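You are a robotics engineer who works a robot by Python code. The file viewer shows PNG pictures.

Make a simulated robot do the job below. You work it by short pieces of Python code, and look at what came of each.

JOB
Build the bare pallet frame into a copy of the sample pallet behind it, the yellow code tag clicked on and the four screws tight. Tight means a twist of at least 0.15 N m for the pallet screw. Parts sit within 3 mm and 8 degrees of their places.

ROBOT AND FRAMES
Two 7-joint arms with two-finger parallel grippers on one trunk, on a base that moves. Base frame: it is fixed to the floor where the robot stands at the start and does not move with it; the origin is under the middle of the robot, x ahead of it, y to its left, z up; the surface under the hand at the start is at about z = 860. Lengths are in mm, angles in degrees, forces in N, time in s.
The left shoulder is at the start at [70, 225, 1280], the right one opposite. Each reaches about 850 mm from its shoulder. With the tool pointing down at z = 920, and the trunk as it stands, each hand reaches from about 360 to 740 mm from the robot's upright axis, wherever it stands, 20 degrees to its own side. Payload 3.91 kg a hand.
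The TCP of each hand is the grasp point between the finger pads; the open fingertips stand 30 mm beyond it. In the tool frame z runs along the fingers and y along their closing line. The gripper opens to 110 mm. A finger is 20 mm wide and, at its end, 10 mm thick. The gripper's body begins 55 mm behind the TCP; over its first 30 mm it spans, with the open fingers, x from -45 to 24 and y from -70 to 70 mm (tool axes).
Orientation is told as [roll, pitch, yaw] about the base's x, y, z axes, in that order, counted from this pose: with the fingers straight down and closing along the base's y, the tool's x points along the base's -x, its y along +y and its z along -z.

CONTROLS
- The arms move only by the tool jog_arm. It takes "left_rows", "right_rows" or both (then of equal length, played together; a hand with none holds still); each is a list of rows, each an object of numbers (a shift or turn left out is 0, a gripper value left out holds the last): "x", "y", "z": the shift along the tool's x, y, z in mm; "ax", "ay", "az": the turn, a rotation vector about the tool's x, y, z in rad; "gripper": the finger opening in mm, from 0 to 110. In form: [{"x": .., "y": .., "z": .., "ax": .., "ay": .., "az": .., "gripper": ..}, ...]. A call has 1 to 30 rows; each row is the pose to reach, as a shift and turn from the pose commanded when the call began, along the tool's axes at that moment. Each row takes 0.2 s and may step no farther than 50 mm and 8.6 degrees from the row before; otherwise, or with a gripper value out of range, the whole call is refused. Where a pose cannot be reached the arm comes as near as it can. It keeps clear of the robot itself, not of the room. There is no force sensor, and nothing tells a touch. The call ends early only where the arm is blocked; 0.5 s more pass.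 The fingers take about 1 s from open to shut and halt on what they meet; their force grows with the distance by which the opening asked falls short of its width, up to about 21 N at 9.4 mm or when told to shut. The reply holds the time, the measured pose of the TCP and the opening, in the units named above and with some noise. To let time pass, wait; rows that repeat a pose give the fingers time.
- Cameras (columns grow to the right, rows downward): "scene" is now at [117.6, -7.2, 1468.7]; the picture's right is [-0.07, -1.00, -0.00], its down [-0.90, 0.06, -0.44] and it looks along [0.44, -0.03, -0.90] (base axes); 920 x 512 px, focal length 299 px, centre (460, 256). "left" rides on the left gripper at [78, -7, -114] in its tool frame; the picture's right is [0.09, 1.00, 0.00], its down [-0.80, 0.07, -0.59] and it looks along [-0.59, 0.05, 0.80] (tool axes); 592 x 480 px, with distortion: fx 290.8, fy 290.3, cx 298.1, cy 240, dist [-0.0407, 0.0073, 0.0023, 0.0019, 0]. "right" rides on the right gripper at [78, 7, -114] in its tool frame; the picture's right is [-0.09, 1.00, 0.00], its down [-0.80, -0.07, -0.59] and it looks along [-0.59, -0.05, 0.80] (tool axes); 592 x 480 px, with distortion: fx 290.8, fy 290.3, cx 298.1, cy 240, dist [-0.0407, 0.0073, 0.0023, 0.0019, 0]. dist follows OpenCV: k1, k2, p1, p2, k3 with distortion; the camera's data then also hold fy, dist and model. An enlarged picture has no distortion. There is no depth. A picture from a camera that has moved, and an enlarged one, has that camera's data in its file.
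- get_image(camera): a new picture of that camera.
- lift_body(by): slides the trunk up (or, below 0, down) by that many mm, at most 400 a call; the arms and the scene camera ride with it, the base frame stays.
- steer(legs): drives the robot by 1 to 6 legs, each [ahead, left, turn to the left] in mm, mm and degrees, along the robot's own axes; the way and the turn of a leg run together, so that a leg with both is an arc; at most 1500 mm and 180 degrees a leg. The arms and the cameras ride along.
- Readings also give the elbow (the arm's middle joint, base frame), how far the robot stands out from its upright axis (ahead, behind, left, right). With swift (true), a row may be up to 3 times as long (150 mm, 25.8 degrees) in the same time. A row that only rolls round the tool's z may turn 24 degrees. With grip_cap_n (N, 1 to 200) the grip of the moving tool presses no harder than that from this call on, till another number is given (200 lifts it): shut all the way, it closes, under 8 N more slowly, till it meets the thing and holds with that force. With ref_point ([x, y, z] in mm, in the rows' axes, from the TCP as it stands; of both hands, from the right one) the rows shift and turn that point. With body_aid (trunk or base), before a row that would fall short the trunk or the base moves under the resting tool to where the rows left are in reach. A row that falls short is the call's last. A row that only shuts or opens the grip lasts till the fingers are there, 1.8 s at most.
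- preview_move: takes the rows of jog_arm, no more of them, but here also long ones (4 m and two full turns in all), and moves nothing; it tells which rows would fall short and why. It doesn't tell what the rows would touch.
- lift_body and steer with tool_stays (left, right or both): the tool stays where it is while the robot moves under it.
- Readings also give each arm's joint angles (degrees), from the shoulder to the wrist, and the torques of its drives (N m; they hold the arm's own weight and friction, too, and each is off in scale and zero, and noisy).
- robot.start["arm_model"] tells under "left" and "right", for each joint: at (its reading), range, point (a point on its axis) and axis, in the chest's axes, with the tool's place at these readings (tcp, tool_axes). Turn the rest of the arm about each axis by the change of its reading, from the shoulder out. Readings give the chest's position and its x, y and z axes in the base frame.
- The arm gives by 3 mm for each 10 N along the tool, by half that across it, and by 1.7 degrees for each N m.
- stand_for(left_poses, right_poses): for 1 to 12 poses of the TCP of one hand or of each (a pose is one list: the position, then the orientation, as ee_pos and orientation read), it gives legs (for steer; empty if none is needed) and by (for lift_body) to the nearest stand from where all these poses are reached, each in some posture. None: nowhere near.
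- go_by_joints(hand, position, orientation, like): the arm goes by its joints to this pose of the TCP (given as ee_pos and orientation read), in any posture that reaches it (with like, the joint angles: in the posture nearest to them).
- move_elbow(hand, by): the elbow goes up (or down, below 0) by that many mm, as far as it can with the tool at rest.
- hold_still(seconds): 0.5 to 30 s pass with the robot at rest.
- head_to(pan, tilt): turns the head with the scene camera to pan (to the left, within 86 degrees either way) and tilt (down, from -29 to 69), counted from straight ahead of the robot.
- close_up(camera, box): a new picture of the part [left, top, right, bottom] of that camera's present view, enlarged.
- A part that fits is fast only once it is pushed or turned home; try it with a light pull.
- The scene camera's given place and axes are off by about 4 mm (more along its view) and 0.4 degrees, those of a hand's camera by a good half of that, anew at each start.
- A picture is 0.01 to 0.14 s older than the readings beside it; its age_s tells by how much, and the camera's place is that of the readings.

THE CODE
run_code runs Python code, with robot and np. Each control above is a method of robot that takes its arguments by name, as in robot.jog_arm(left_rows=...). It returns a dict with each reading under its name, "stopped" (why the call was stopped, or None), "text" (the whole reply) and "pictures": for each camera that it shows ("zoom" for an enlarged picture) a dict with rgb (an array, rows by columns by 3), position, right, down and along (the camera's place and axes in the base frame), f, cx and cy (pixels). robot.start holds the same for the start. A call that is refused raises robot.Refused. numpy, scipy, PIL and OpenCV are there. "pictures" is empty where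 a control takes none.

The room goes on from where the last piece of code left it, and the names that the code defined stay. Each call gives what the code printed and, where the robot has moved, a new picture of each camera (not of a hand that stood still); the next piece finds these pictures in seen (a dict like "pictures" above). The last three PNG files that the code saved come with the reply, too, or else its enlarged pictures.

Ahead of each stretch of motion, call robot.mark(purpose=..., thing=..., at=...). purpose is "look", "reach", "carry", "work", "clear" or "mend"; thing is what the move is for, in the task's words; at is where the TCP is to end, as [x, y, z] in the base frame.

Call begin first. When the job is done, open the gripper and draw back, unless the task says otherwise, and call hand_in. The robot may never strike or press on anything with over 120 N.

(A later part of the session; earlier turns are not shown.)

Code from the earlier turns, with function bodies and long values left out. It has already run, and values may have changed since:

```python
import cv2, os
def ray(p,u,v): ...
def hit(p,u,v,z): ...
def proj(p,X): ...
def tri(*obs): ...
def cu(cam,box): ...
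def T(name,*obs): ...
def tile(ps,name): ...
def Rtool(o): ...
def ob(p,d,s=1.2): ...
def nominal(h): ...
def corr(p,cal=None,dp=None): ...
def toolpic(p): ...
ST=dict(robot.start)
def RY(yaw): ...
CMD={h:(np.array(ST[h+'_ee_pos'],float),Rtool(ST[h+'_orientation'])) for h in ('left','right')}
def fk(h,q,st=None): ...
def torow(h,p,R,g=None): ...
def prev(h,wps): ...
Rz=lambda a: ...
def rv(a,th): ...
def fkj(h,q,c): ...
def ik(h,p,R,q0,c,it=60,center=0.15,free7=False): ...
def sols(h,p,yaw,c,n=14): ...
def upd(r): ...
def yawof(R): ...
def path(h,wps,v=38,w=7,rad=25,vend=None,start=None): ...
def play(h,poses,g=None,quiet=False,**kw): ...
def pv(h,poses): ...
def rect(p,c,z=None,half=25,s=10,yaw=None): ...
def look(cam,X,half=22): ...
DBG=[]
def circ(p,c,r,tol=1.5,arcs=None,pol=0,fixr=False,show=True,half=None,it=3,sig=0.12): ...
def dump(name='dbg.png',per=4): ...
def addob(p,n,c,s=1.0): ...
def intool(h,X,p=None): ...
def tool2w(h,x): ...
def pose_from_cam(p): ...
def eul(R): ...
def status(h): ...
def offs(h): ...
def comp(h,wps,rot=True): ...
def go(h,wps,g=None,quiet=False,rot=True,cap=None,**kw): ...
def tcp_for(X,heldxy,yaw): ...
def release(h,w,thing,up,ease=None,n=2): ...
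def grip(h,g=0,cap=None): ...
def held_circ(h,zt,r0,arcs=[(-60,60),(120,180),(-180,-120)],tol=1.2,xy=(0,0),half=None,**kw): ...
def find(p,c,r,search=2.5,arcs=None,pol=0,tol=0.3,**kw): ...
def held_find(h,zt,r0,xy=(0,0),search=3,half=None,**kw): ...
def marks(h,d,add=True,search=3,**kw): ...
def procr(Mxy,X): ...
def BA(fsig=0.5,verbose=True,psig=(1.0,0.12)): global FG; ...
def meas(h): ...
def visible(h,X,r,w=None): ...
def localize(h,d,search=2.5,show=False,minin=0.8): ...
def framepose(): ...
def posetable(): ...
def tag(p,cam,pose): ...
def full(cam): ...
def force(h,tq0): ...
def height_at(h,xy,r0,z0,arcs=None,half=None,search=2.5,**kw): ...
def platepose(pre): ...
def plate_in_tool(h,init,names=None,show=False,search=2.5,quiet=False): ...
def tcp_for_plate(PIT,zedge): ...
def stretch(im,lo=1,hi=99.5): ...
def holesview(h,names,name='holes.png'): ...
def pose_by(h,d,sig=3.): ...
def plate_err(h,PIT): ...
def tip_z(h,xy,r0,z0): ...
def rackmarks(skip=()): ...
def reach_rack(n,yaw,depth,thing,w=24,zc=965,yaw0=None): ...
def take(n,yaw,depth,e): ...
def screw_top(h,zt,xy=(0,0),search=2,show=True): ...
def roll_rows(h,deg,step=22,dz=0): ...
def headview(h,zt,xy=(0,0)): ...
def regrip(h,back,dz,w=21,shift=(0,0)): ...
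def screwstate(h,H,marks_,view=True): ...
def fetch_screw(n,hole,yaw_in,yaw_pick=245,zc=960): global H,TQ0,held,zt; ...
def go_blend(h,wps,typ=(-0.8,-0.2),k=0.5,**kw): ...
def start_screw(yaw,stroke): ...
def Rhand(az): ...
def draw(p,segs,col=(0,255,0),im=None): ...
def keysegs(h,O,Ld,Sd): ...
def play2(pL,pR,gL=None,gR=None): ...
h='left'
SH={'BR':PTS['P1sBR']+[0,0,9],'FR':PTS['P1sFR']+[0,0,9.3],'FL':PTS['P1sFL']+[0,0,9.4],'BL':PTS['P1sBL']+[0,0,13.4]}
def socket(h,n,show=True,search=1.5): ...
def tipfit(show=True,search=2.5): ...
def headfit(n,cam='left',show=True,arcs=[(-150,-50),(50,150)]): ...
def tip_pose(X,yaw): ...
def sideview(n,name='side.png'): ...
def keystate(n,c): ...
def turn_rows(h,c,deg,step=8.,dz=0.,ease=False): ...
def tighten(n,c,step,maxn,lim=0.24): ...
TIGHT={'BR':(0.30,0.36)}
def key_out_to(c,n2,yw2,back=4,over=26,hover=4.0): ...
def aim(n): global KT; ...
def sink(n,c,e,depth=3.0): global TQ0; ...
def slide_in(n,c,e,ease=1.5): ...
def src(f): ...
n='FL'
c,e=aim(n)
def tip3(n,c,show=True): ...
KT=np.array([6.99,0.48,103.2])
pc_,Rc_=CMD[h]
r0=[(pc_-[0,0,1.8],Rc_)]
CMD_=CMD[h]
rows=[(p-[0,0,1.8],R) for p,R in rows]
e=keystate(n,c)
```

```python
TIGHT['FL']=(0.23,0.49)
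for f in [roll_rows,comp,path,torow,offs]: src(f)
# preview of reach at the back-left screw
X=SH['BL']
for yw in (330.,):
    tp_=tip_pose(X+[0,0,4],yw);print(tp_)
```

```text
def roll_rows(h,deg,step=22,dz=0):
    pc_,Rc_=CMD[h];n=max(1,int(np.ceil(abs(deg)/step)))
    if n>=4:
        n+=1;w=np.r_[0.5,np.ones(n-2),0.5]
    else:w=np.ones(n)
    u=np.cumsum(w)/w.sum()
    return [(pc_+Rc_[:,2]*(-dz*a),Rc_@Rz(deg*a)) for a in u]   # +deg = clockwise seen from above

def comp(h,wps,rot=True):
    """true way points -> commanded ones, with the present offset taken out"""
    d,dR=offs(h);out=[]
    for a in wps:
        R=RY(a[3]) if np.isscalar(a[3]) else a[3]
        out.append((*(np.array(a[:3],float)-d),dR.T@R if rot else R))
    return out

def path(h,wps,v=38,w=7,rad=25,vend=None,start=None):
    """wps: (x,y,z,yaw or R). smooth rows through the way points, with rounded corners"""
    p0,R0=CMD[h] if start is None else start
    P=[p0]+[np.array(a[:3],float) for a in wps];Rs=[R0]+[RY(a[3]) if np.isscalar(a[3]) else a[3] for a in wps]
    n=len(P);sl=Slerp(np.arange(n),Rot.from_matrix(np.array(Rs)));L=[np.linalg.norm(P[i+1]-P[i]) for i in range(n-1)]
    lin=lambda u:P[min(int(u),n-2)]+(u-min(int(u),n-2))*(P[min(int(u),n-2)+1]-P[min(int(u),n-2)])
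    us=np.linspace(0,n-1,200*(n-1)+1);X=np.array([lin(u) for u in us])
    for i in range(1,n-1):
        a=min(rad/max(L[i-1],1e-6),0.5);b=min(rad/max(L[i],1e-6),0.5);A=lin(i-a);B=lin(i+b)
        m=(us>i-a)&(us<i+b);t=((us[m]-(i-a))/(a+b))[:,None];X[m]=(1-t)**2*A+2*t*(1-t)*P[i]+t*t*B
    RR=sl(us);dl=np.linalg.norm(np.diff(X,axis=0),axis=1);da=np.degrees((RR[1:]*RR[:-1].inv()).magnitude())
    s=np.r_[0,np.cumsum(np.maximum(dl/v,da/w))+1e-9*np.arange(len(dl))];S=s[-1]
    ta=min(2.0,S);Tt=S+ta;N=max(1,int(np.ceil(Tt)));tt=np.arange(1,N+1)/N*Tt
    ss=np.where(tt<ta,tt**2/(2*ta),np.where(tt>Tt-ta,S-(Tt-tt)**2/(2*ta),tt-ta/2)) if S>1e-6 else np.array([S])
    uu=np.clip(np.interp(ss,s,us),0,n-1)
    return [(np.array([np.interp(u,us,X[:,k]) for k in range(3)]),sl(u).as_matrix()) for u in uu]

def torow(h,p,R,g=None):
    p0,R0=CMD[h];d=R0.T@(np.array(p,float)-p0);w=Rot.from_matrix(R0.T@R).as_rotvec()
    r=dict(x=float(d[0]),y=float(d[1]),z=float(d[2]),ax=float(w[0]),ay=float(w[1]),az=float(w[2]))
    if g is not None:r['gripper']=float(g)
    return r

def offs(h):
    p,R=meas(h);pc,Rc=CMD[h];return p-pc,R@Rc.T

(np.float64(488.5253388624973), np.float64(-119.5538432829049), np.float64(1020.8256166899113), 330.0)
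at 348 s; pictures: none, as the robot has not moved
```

```python
rows=turn_rows(h,c,-13,step=6.5);d,dR=offs(h);p1,R1=rows[-1]
d=np.array([1.6,3.0,-1.1])
X=SH['BL']+[0.3,0.1,0];tp_=np.array(tip_pose(X+[0,0,4],330.)[:3])-d;robot.mark(purpose='work',thing='screw',at=[float(a) for a in tip_pose(X-[0,0,4],330.)[:3]])
zt_=tp_[2]+22;y1=yawof(R1)%360
ps=path(h,[(p1[0],p1[1],p1[2]+11,R1),(p1[0],p1[1],zt_,y1+15),((p1[0]+tp_[0])/2,(p1[1]+tp_[1])/2,zt_+3,(y1+345)/2),(tp_[0],tp_[1],zt_,330.),(*tp_,330.)],v=18,w=8.2,rad=9,start=(p1,R1))
print(len(rows+ps));pv(h,(rows+ps))
play(h,rows+ps,quiet=True)
n='BL';DBG.clear();c,e=aim(n);print(ST['left_joint angles'],ST['left_width']);tip3(n,c);tile([cv2.resize(a,(400,400)) for a in DBG],'side.png')
```

```text
29
localize l169 ['P1pBR', 'P1pFR', 'P1bc', 'P1bushB'] [-0.13 -0.02  0.05  0.01 -0.03 -0.12] max res 0.9 px
tip in tool [  8.14   0.53 103.2 ] score 0.54
left head off [ 0.32 -0.17] inl 0.76
err [-1.53  1.5   3.57] yaw 329.7284783064224
[98.4, 2.5, -113.8, 74.6, -69.4, 14.2, 132.9] 5.4
lateral shift seen by the right camera -0.50 along [-0.87  0.49 -0.  ] head shift [-0.67  0.51  0.  ] inl 0
ray·lat -0.3221510731378726 -> dz 1.5520668459360412
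at 354 s; pictures: scene, right, left, side.png
```

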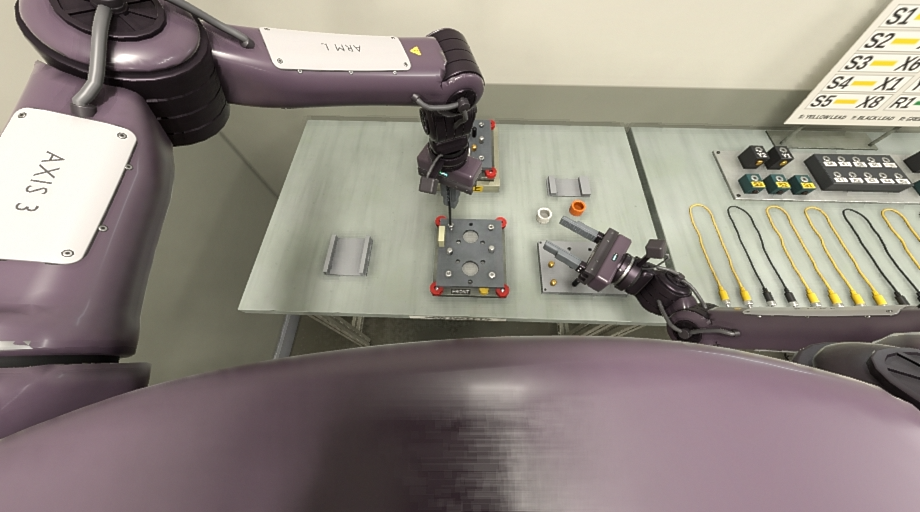

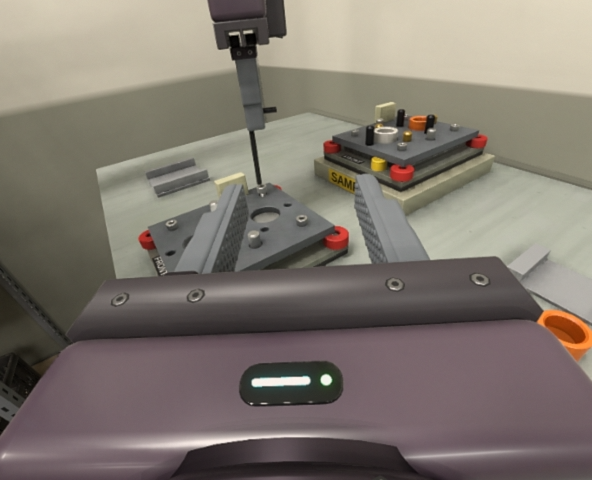

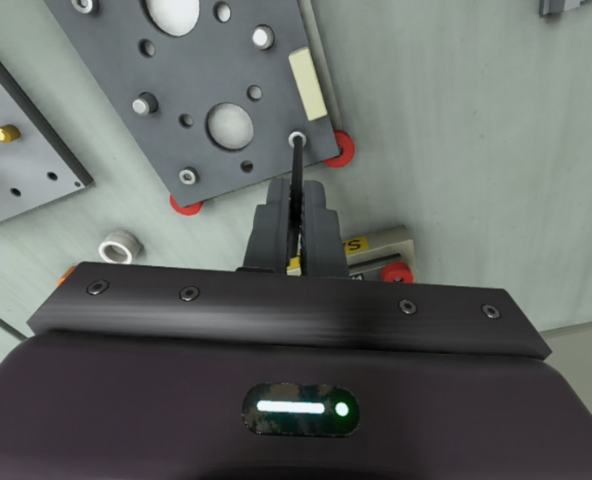

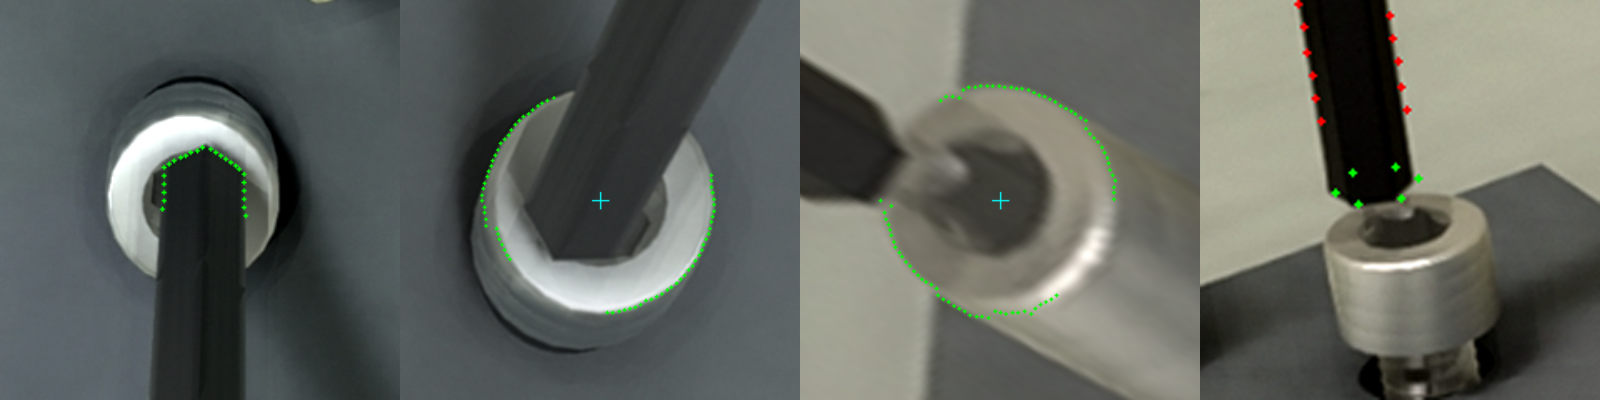

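```python
KT=np.array([8.0,0.42,103.3]);e=tool2w(h,KT)-c;print(e)
e=sink(n,c,(e+[0,0.1,0])*[1.25,1.25,1],depth=3.0)
sideview(n)
```

```text
[-1.47  1.33  3.47]
localize l170 ['P1pBR', 'P1pFR', 'P1bc', 'P1bushB'] [-0.77  0.16  0.13  0.01  0.01 -0.12] max res 0.9 px
  t 354.7 yaw 329.7 J7 132 tq7 -0.04 w 5.4 tip-head [ 0.1  -0.39 -2.02] true-cmd [ 1.24  3.12 -0.56] F [-1.29  2.42  2.35]
  held up by 0.95
at 355 s; pictures: scene, left, side.png
```

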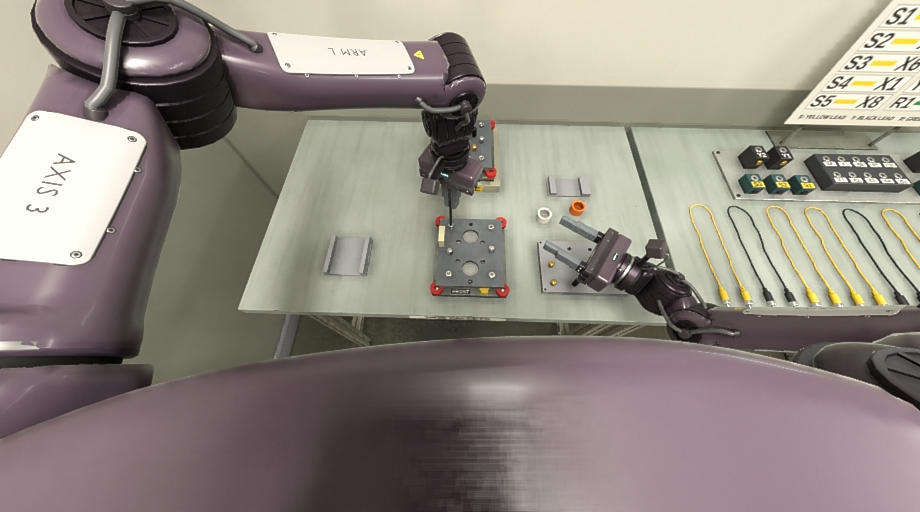

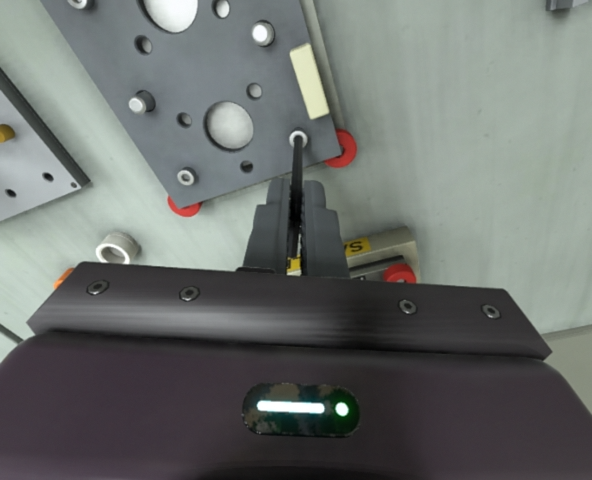

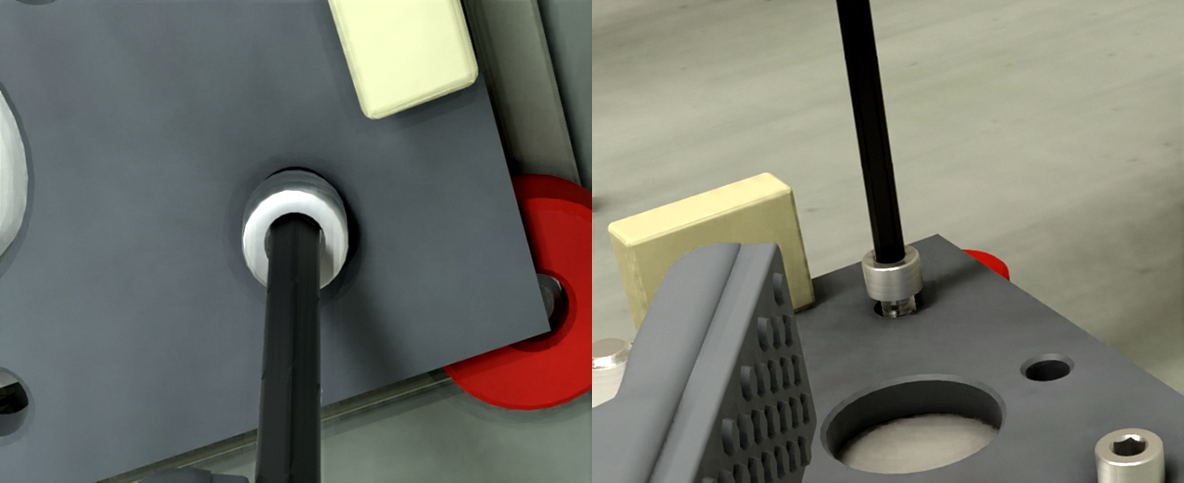

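```python
pc_,Rc_=CMD[h]
play(h,[(pc_+[0,0.2,-1.4],Rc_),(pc_+[0,0.3,-2.6],Rc_)],quiet=True);e=keystate(n,c)
def spin(c,deg,step=20.,ease=True):
    """roll the left tool about the key's own axis; +deg = clockwise from above"""
    pc_,Rc_=CMD[h];cc=np.array(c)-offs(h)[0];ref=Rc_.T@(cc-pc_);ref=[float(ref[0]),float(ref[1]),0.]
    return spin_ref(ref,deg,step)
def spin_ref(ref,deg,step=20.):
    pc_,Rc_=CMD[h];m=max(1,int(np.ceil(abs(deg)/step)));w=np.r_[0.5,np.ones(m-1),0.5] if m>=3 else np.ones(m)
    u=np.cumsum(w)/w.sum()*deg
    r=robot.jog_arm(left_rows=[dict(az=float(np.radians(a))) for a in u],ref_point=[float(a) for a in ref]);upd(r)
    ref=np.array(ref);CMD[h]=(pc_+Rc_@(ref-Rz(deg)@ref),Rc_@Rz(deg))
    if r['stopped']:print('STOPPED',r['text'])
    return r
print(CMD[h][1][:,2], meas(h)[1][:,2])
sideview(n)
```

```text
localize l171 ['P1pBR', 'P1pFR', 'P1bc', 'P1bushB'] [-0.24 -0.44 -1.36  0.01 -0.02 -0.11] max res 1.4 px
  t 355.3 yaw 329.7 J7 132 tq7 -0.03 w 5.4 tip-head [ 0.25 -0.07 -4.48] true-cmd [ 1.72  3.07 -0.45] F [-0.99  2.45  2.58]
[ 0.  0. -1.] [-0.  0. -1.]
at 355 s; pictures: scene, side.png
```

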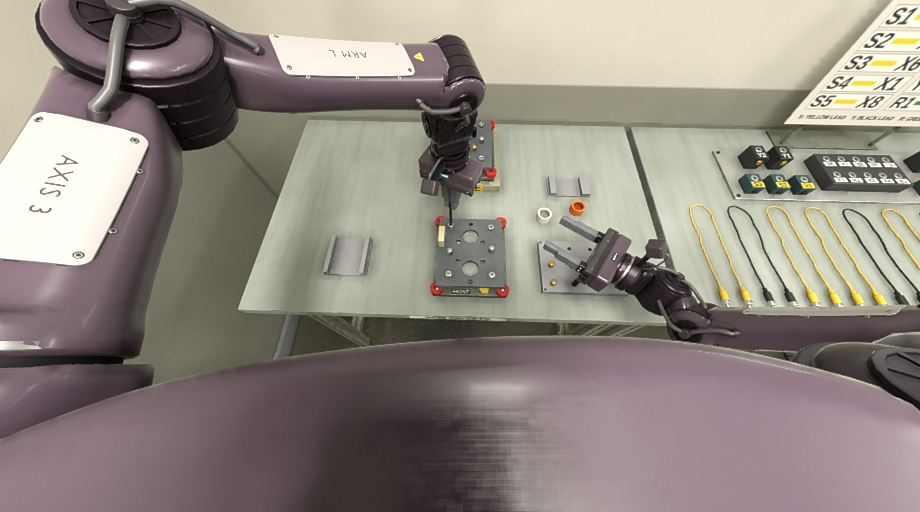

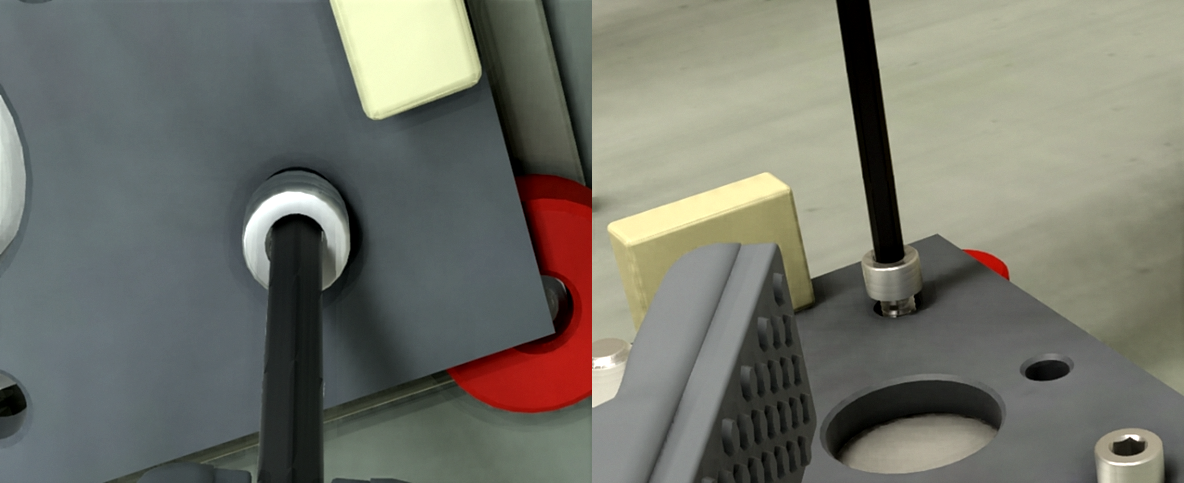

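```python
BL0=(CMD[h][0].copy(),CMD[h][1].copy());REF=[KT[0]-0.1,KT[1],0.]
rows=turn_rows(h,c,300,step=20);pv(h,rows)
try:
    r=spin_ref(REF,300.,step=20.)
except robot.Refused as ex:
    print('refused',ex)
SH['BL']=SH['BL']-[0,0,1.04*0];e=keystate(n,c);status(h);print(ST['left_joint angles'])
sideview(n)
```

```text
refused row 2 steps farther than a row can; nothing moved
localize l171 ['P1pBR', 'P1pFR', 'P1bc', 'P1bushB'] [-0.24 -0.46 -1.41  0.01 -0.02 -0.11] max res 1.4 px
  t 355.3 yaw 329.7 J7 132 tq7 -0.03 w 5.4 tip-head [ 0.25 -0.08 -4.53] true-cmd [ 1.72  3.06 -0.5 ] F [-0.99  2.45  2.58]
left t 355.3 true [ 490.41 -120.53 1012.36] [ -0.01   0.28 -30.32] w 5.4 | true-cmd [ 1.72  3.06 -0.5 ] [ 0.13  0.24 -0.32] | read-cmd [1.71 2.68 0.65] 
    q [97.4, 1.6, -114.3, 72.9, -68.9, 14.1, 132.2] tq [18.69, -0.46, 5.23, -2.5, 0.18, -0.23, -0.03] chest z 1341.7 stopped None
[97.4, 1.6, -114.3, 72.9, -68.9, 14.1, 132.2]
at 355 s; pictures: scene, side.png
```

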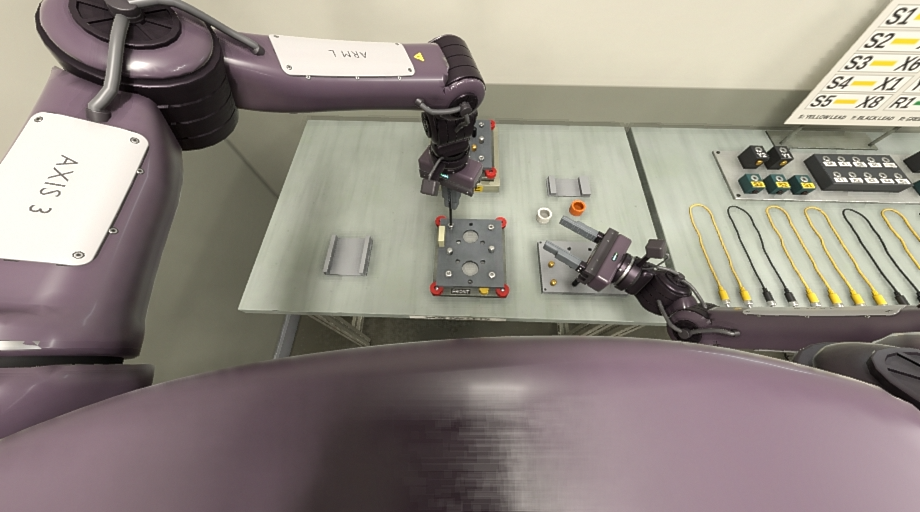

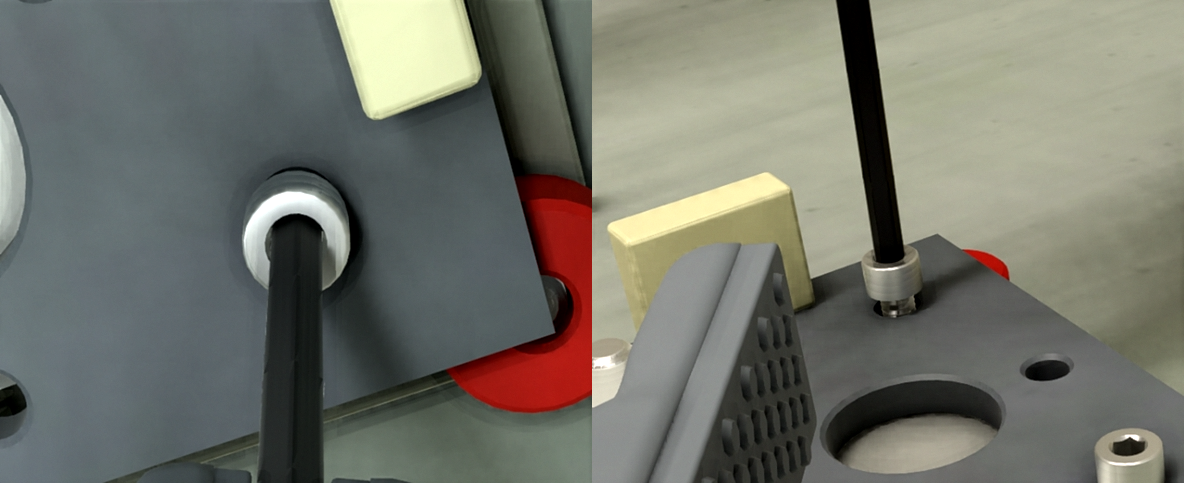

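```python
def stroke(deg,steps=(13.7,10.4)):
    for s_ in steps:
        try:
            r=spin_ref(REF,deg,step=s_);print('ran with step',s_);return
        except robot.Refused as ex:print('refused',s_,ex)
    pc_,Rc_=CMD[h];ref=np.array(REF);m=int(np.ceil(abs(deg)/8.5));w=np.r_[0.5,np.ones(m-1),0.5];u=np.cumsum(w)/w.sum()*deg
    play(h,[(pc_+Rc_@(ref-Rz(a)@ref),Rc_@Rz(a)) for a in u],quiet=True)
stroke(300.)
e=keystate(n,c);status(h)
sideview(n)
```

```text
ran with step 13.7
no landmark
  t 360.2 yaw 30.0 J7 -153 tq7 0.02 w 5.4 tip-head [ 0.27  1.04 -4.46] true-cmd [ 1.29  4.13 -0.37] F [-5.41  0.2   4.52]
left t 360.2 true [ 490.4  -111.55 1012.48] [ 0.19 -0.14 30.02] w 5.4 | true-cmd [ 1.29  4.13 -0.37] [ 0.23 -0.02  0.02] | read-cmd [ 1.79  3.38 -1.25] 
    q [111.1, -4.3, -134.9, 80.3, -46.5, 27.9, -152.8] tq [18.87, 1.89, 3.99, -4.19, 0.01, -0.29, 0.02] chest z 1339.8 stopped None
at 360 s; pictures: scene, right, left, side.png
```

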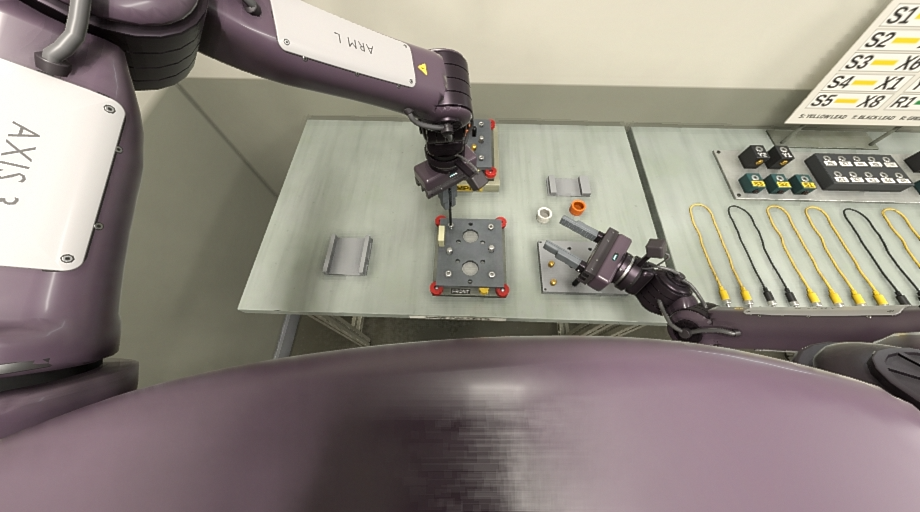

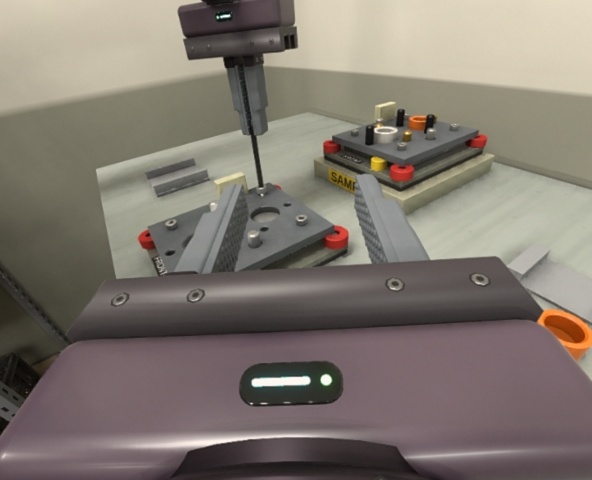

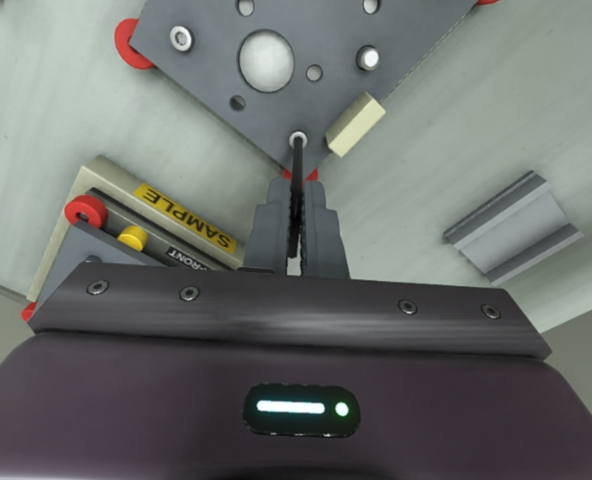

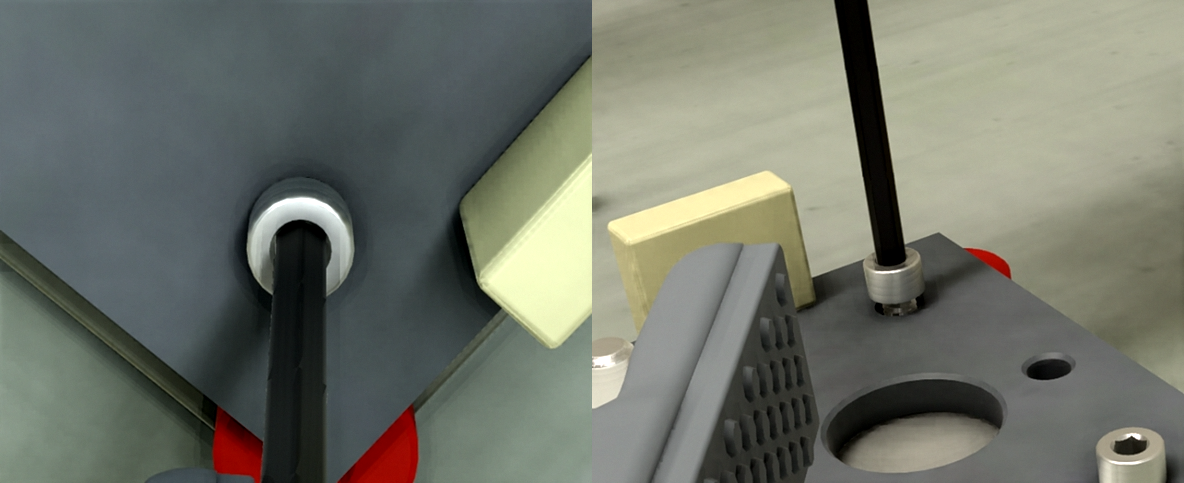

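```python
def refrows(seq,ref):
    """seq: (dx,dy,dz in the base frame, clockwise angle) of the key's axis from the commanded pose"""
    pc_,Rc_=CMD[h];rows=[]
    for dx,dy,dz,a in seq:
        v=Rc_.T@np.array([dx,dy,dz]);rows.append(dict(x=float(v[0]),y=float(v[1]),z=float(v[2]),az=float(np.radians(a))))
    r=robot.jog_arm(left_rows=rows,ref_point=[float(a) for a in ref]);upd(r)
    ref=np.array(ref);dx,dy,dz,a=seq[-1];CMD[h]=(pc_+[dx,dy,dz]+Rc_@(ref-Rz(a)@ref),Rc_@Rz(a))
    if r['stopped']:print('STOPPED',r['text'])
def angs(deg,step=13.7):
    m=max(1,int(np.ceil(abs(deg)/step)));w=np.r_[0.5,np.ones(m-1),0.5] if m>=3 else np.ones(m);return np.cumsum(w)/w.sum()*deg
def ratchet(back=304.,lift=7.6):
    seq=[(0,0,1.5,-3.5),(0,0,5.0,-4),(0,0,lift,-4)]+[(0,0,lift,-4+a) for a in angs(-(back-4))]
    refrows(seq,REF)
robot.mark(purpose='work',thing='screw',at=[float(a) for a in meas(h)[0]])
SH['BL']=SH['BL']-[0,0,1.03]
ratchet()
DBG.clear();c,e=aim(n);print(ST['left_joint angles'],ST['left_width']);tip3(n,c);tile([cv2.resize(a,(400,400)) for a in DBG],'side.png')
```

```text
localize l173 ['P1pBR', 'P1pFR', 'P1bc', 'P1bushB'] [-0.39 -0.15 -0.08  0.   -0.01 -0.12] max res 0.9 px
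tip in tool [  8.05   0.37 103.3 ] score 0.56
left head off [ 0.38 -0.18] inl 0.75
err [ 0.58 -0.19  3.53] yaw 333.96535288474047
[96.6, 2.7, -110.8, 72.9, -72.1, 12.2, 135.2] 5.4
lateral shift seen by the right camera -0.45 along [-0.87  0.5  -0.  ] head shift [-0.68  0.44  0.  ] inl 0
ray·lat -0.31900599186010414 -> dz 1.4106318109452647
at 366 s; pictures: scene, right, left, side.png
```

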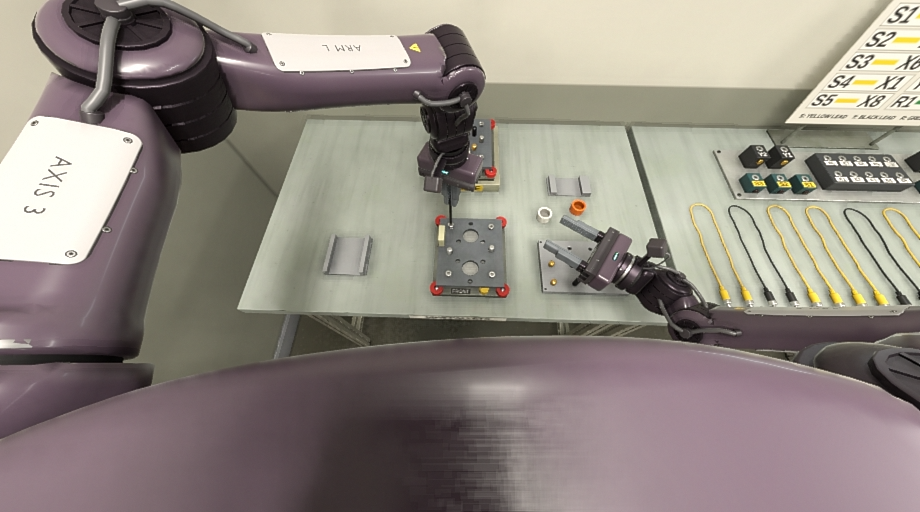

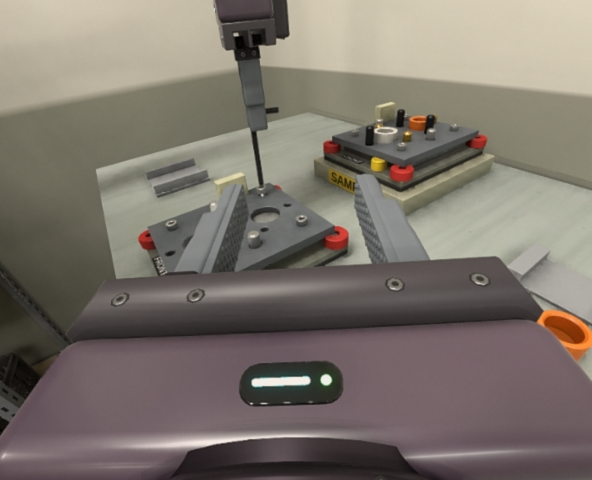

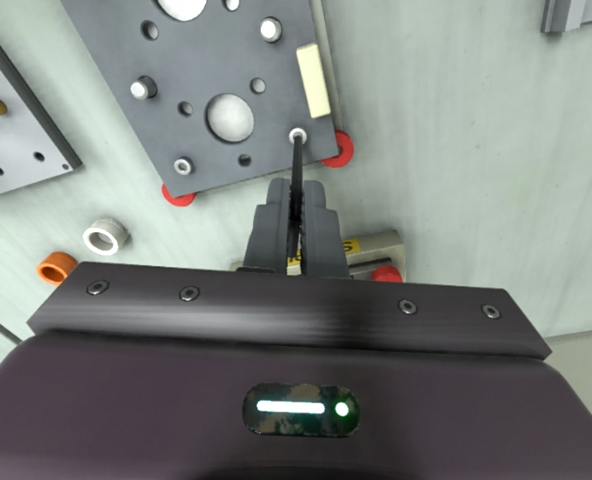

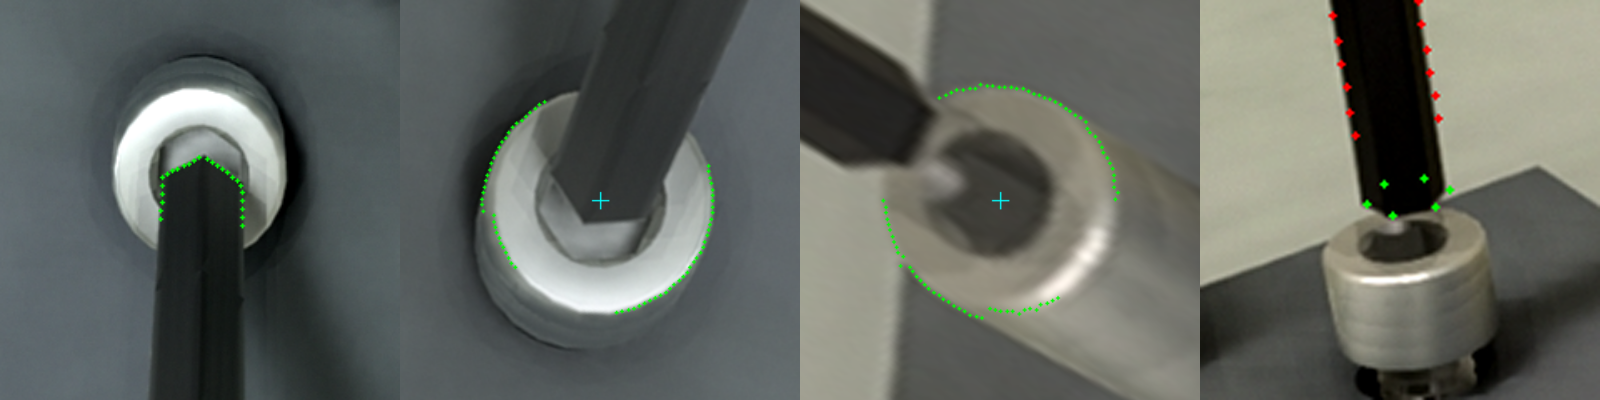

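```python
def cycle(deg=304.):
    global c,e
    e=sink(n,c,e*[1.25,1.25,1],depth=3.6)
    if e[2]>-1.8:print('not in');sideview(n);return False
    u=angs(deg);dz=-(4.8+e[2])-0.7*deg/304
    refrows([(0,0,dz*min(1,a/deg*1.3),a) for a in u],REF)
    SH['BL']=SH['BL']-[0,0,1.25*(deg-4)/360];c=c-[0,0,1.25*(deg-4)/360]
    print('  end of stroke: tq7 %.2f w %.1f J7 %.0f'%(ST['left_joint torques'][6],ST['left_width'],ST['left_joint angles'][6]),'tip-head',tool2w(h,KT)-c)
    return abs(ST['left_joint torques'][6])<0.2
if cycle():
    ratchet(lift=8.2)
    DBG.clear();c,e=aim(n);tip3(n,c);tile([cv2.resize(a,(400,400)) for a in DBG],'side.png')
```

```text
localize l174 ['P1pBR', 'P1pFR', 'P1bc', 'P1bushB'] [-0.35  0.06 -0.64  0.03 -0.02 -0.15] max res 1.3 px
  t 366.9 yaw 333.9 J7 135 tq7 -0.05 w 5.4 tip-head [ 0.17  0.21 -3.43] true-cmd [ 2.19  3.3  -0.88] F [-1.47  1.53  0.8 ]
  held up by 0.15
  end of stroke: tq7 0.04 w 5.4 J7 -153 tip-head [-0.71  1.44 -3.64]
localize l176 ['P1pBR', 'P1pFR', 'P1bc', 'P1bushB'] [-0.4  -0.36 -0.29 -0.   -0.02 -0.19] max res 1.4 px
tip in tool [  8.05   0.07 103.3 ] score 0.61
left head off [ 0.35 -0.09] inl 0.75
err [-0.77 -1.11  3.96] yaw 333.82295740433284
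lateral shift seen by the right camera -0.55 along [-0.87  0.5   0.  ] head shift [-0.5   0.65  0.  ] inl 0
ray·lat -0.3193195925948012 -> dz 1.7224123190521796
at 378 s; pictures: scene, right, side.png
```

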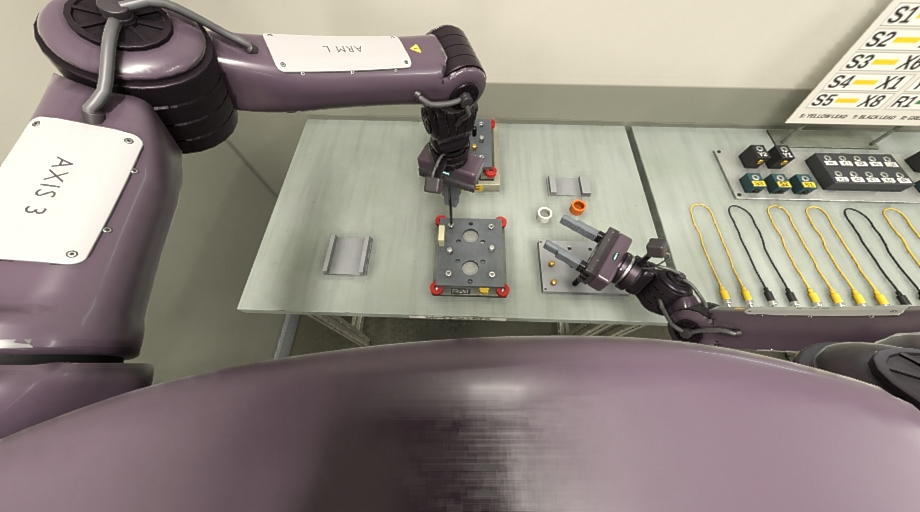

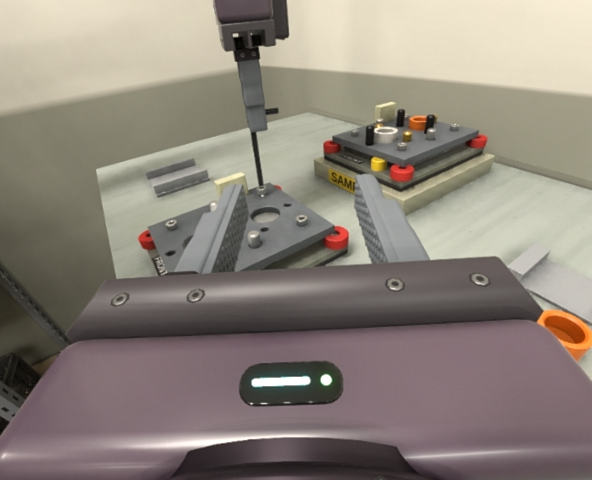

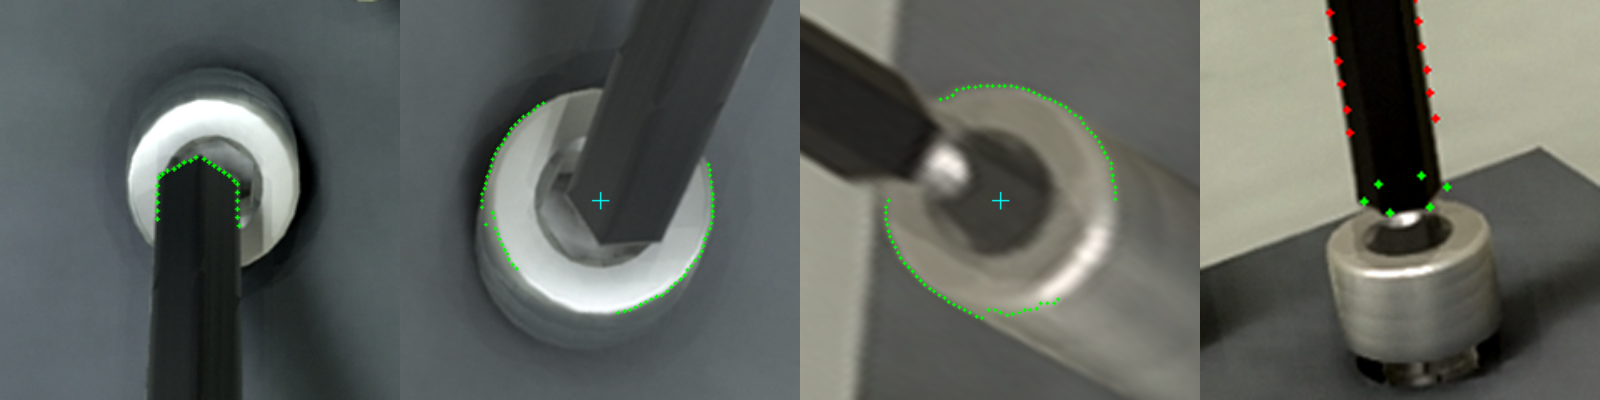

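```python
e=e*[0.85,0.85,1]
if cycle():
    ratchet(lift=8.0)
    DBG.clear();c,e=aim(n);tip3(n,c);tile([cv2.resize(a,(400,400)) for a in DBG],'side.png')
```

```text
localize l177 ['P1pBR', 'P1pFR', 'P1bc', 'P1bushB'] [-0.03 -0.73 -0.1  -0.03 -0.03 -0.1 ] max res 0.9 px
  t 378.7 yaw 333.7 J7 135 tq7 0.00 w 5.4 tip-head [ 0.57  0.52 -0.02] true-cmd [1.59 2.84 2.94] F [0.6  2.14 8.6 ]
  held up by 3.58
not in
at 379 s; pictures: scene, right, left, side.png
```

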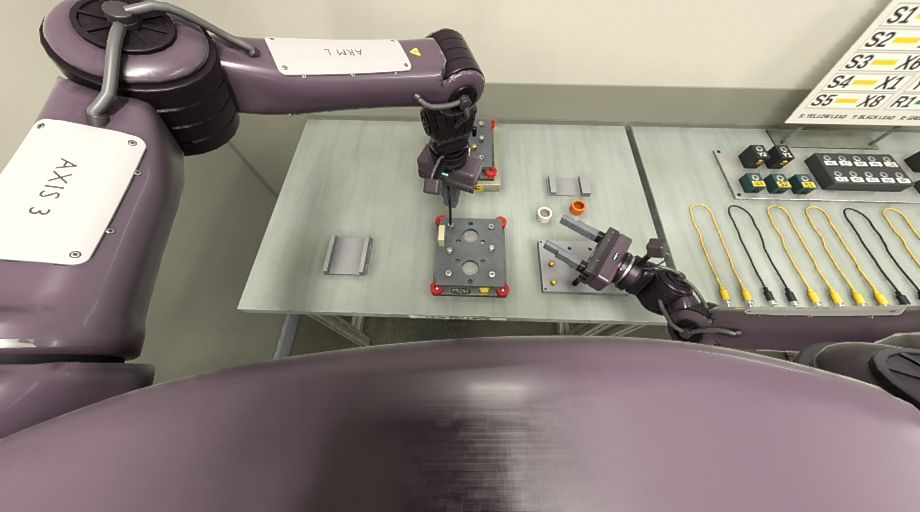

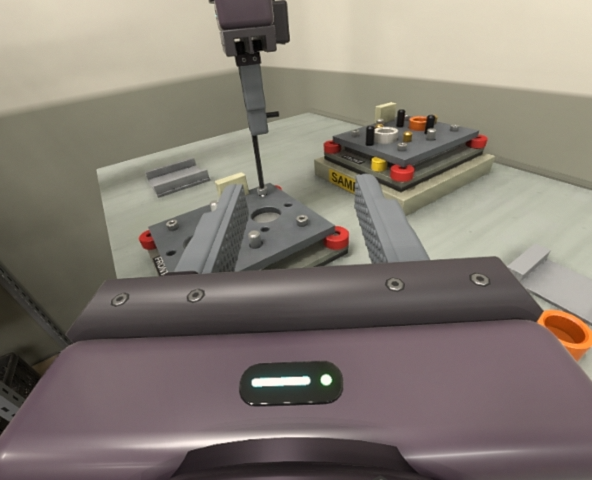

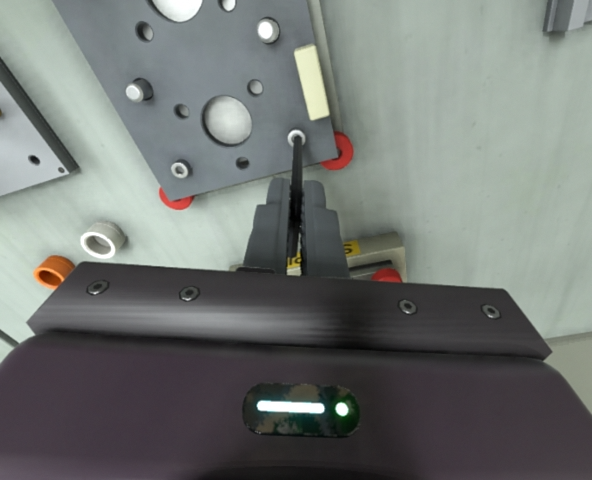

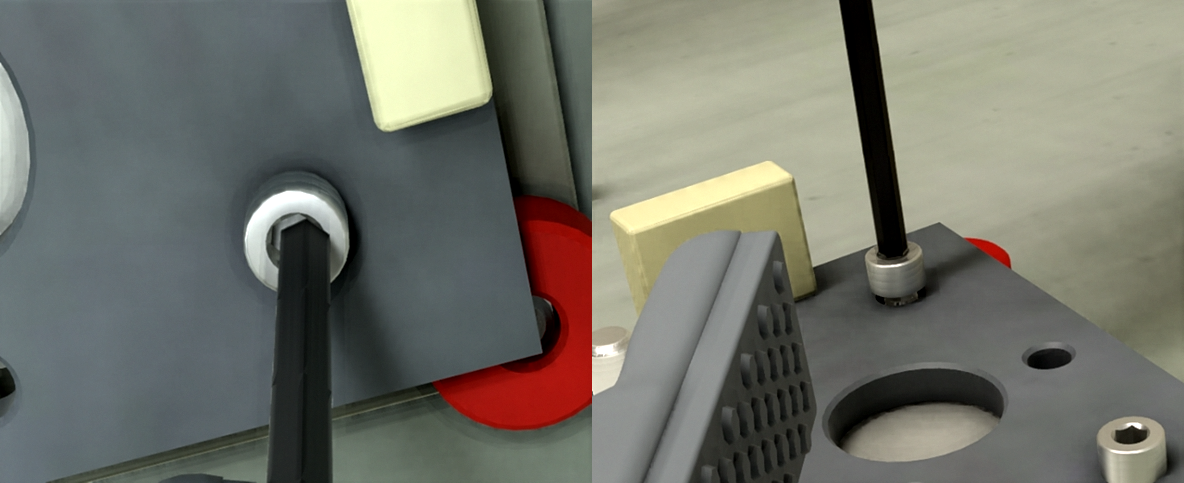

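```python
e=slide_in(n,c,e,ease=2.8);sideview(n)
```

```text
localize l178 ['P1pBR', 'P1pFR', 'P1bc', 'P1bushB'] [-0.06 -0.69 -0.07 -0.03 -0.03 -0.1 ] max res 0.9 px
  t 379.7 yaw 333.7 J7 135 tq7 -0.03 w 5.4 tip-head [ 0.49  0.24 -0.  ] true-cmd [2.26 3.16 2.96] F [0.56 2.5  8.38]
at 380 s; pictures: scene, side.png
```

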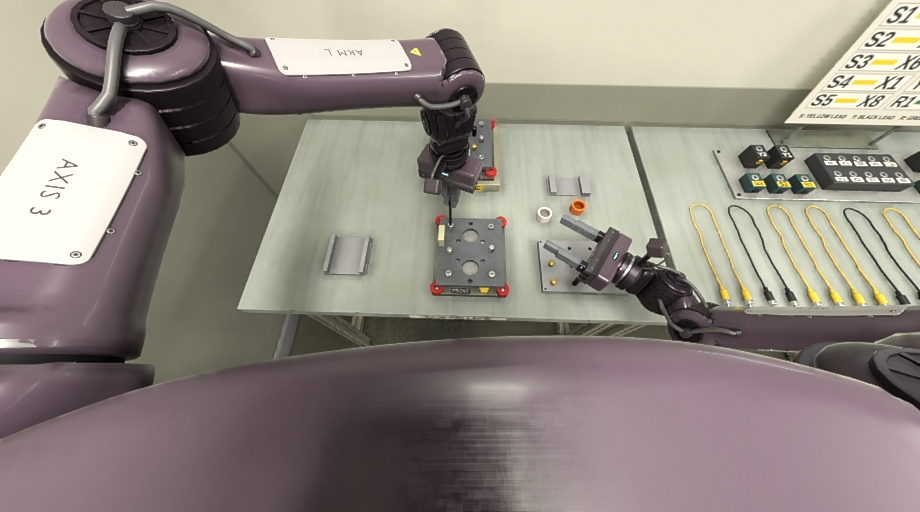

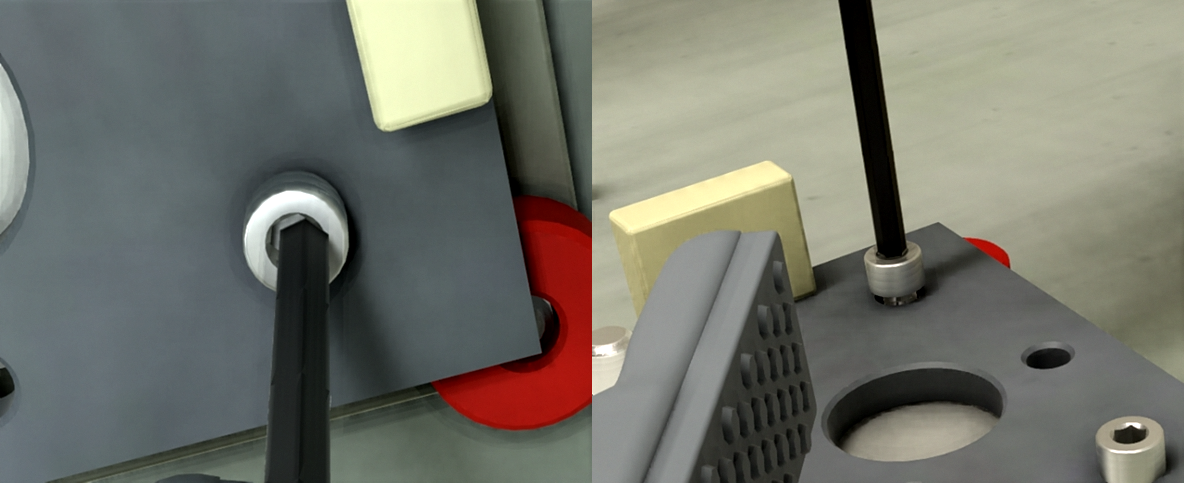

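```python
pc_,Rc_=CMD[h];d=np.array([-0.05,-0.15,0])
play(h,[(pc_+d+[0,0,z],Rc_) for z in (3.0,4.4,4.0,2.6,1.3,0.3)],quiet=True);e=keystate(n,c);sideview(n)
```

```text
localize l179 ['P1pBR', 'P1pFR', 'P1bc', 'P1bushB'] [-0.36  0.02 -0.19  0.01 -0.01 -0.12] max res 0.9 px
  t 381.2 yaw 333.7 J7 135 tq7 0.03 w 5.4 tip-head [-0.12 -0.56 -2.95] true-cmd [ 1.99  2.52 -0.31] F [-0.61  1.41  0.93]
at 381 s; pictures: scene, right, left, side.png
```

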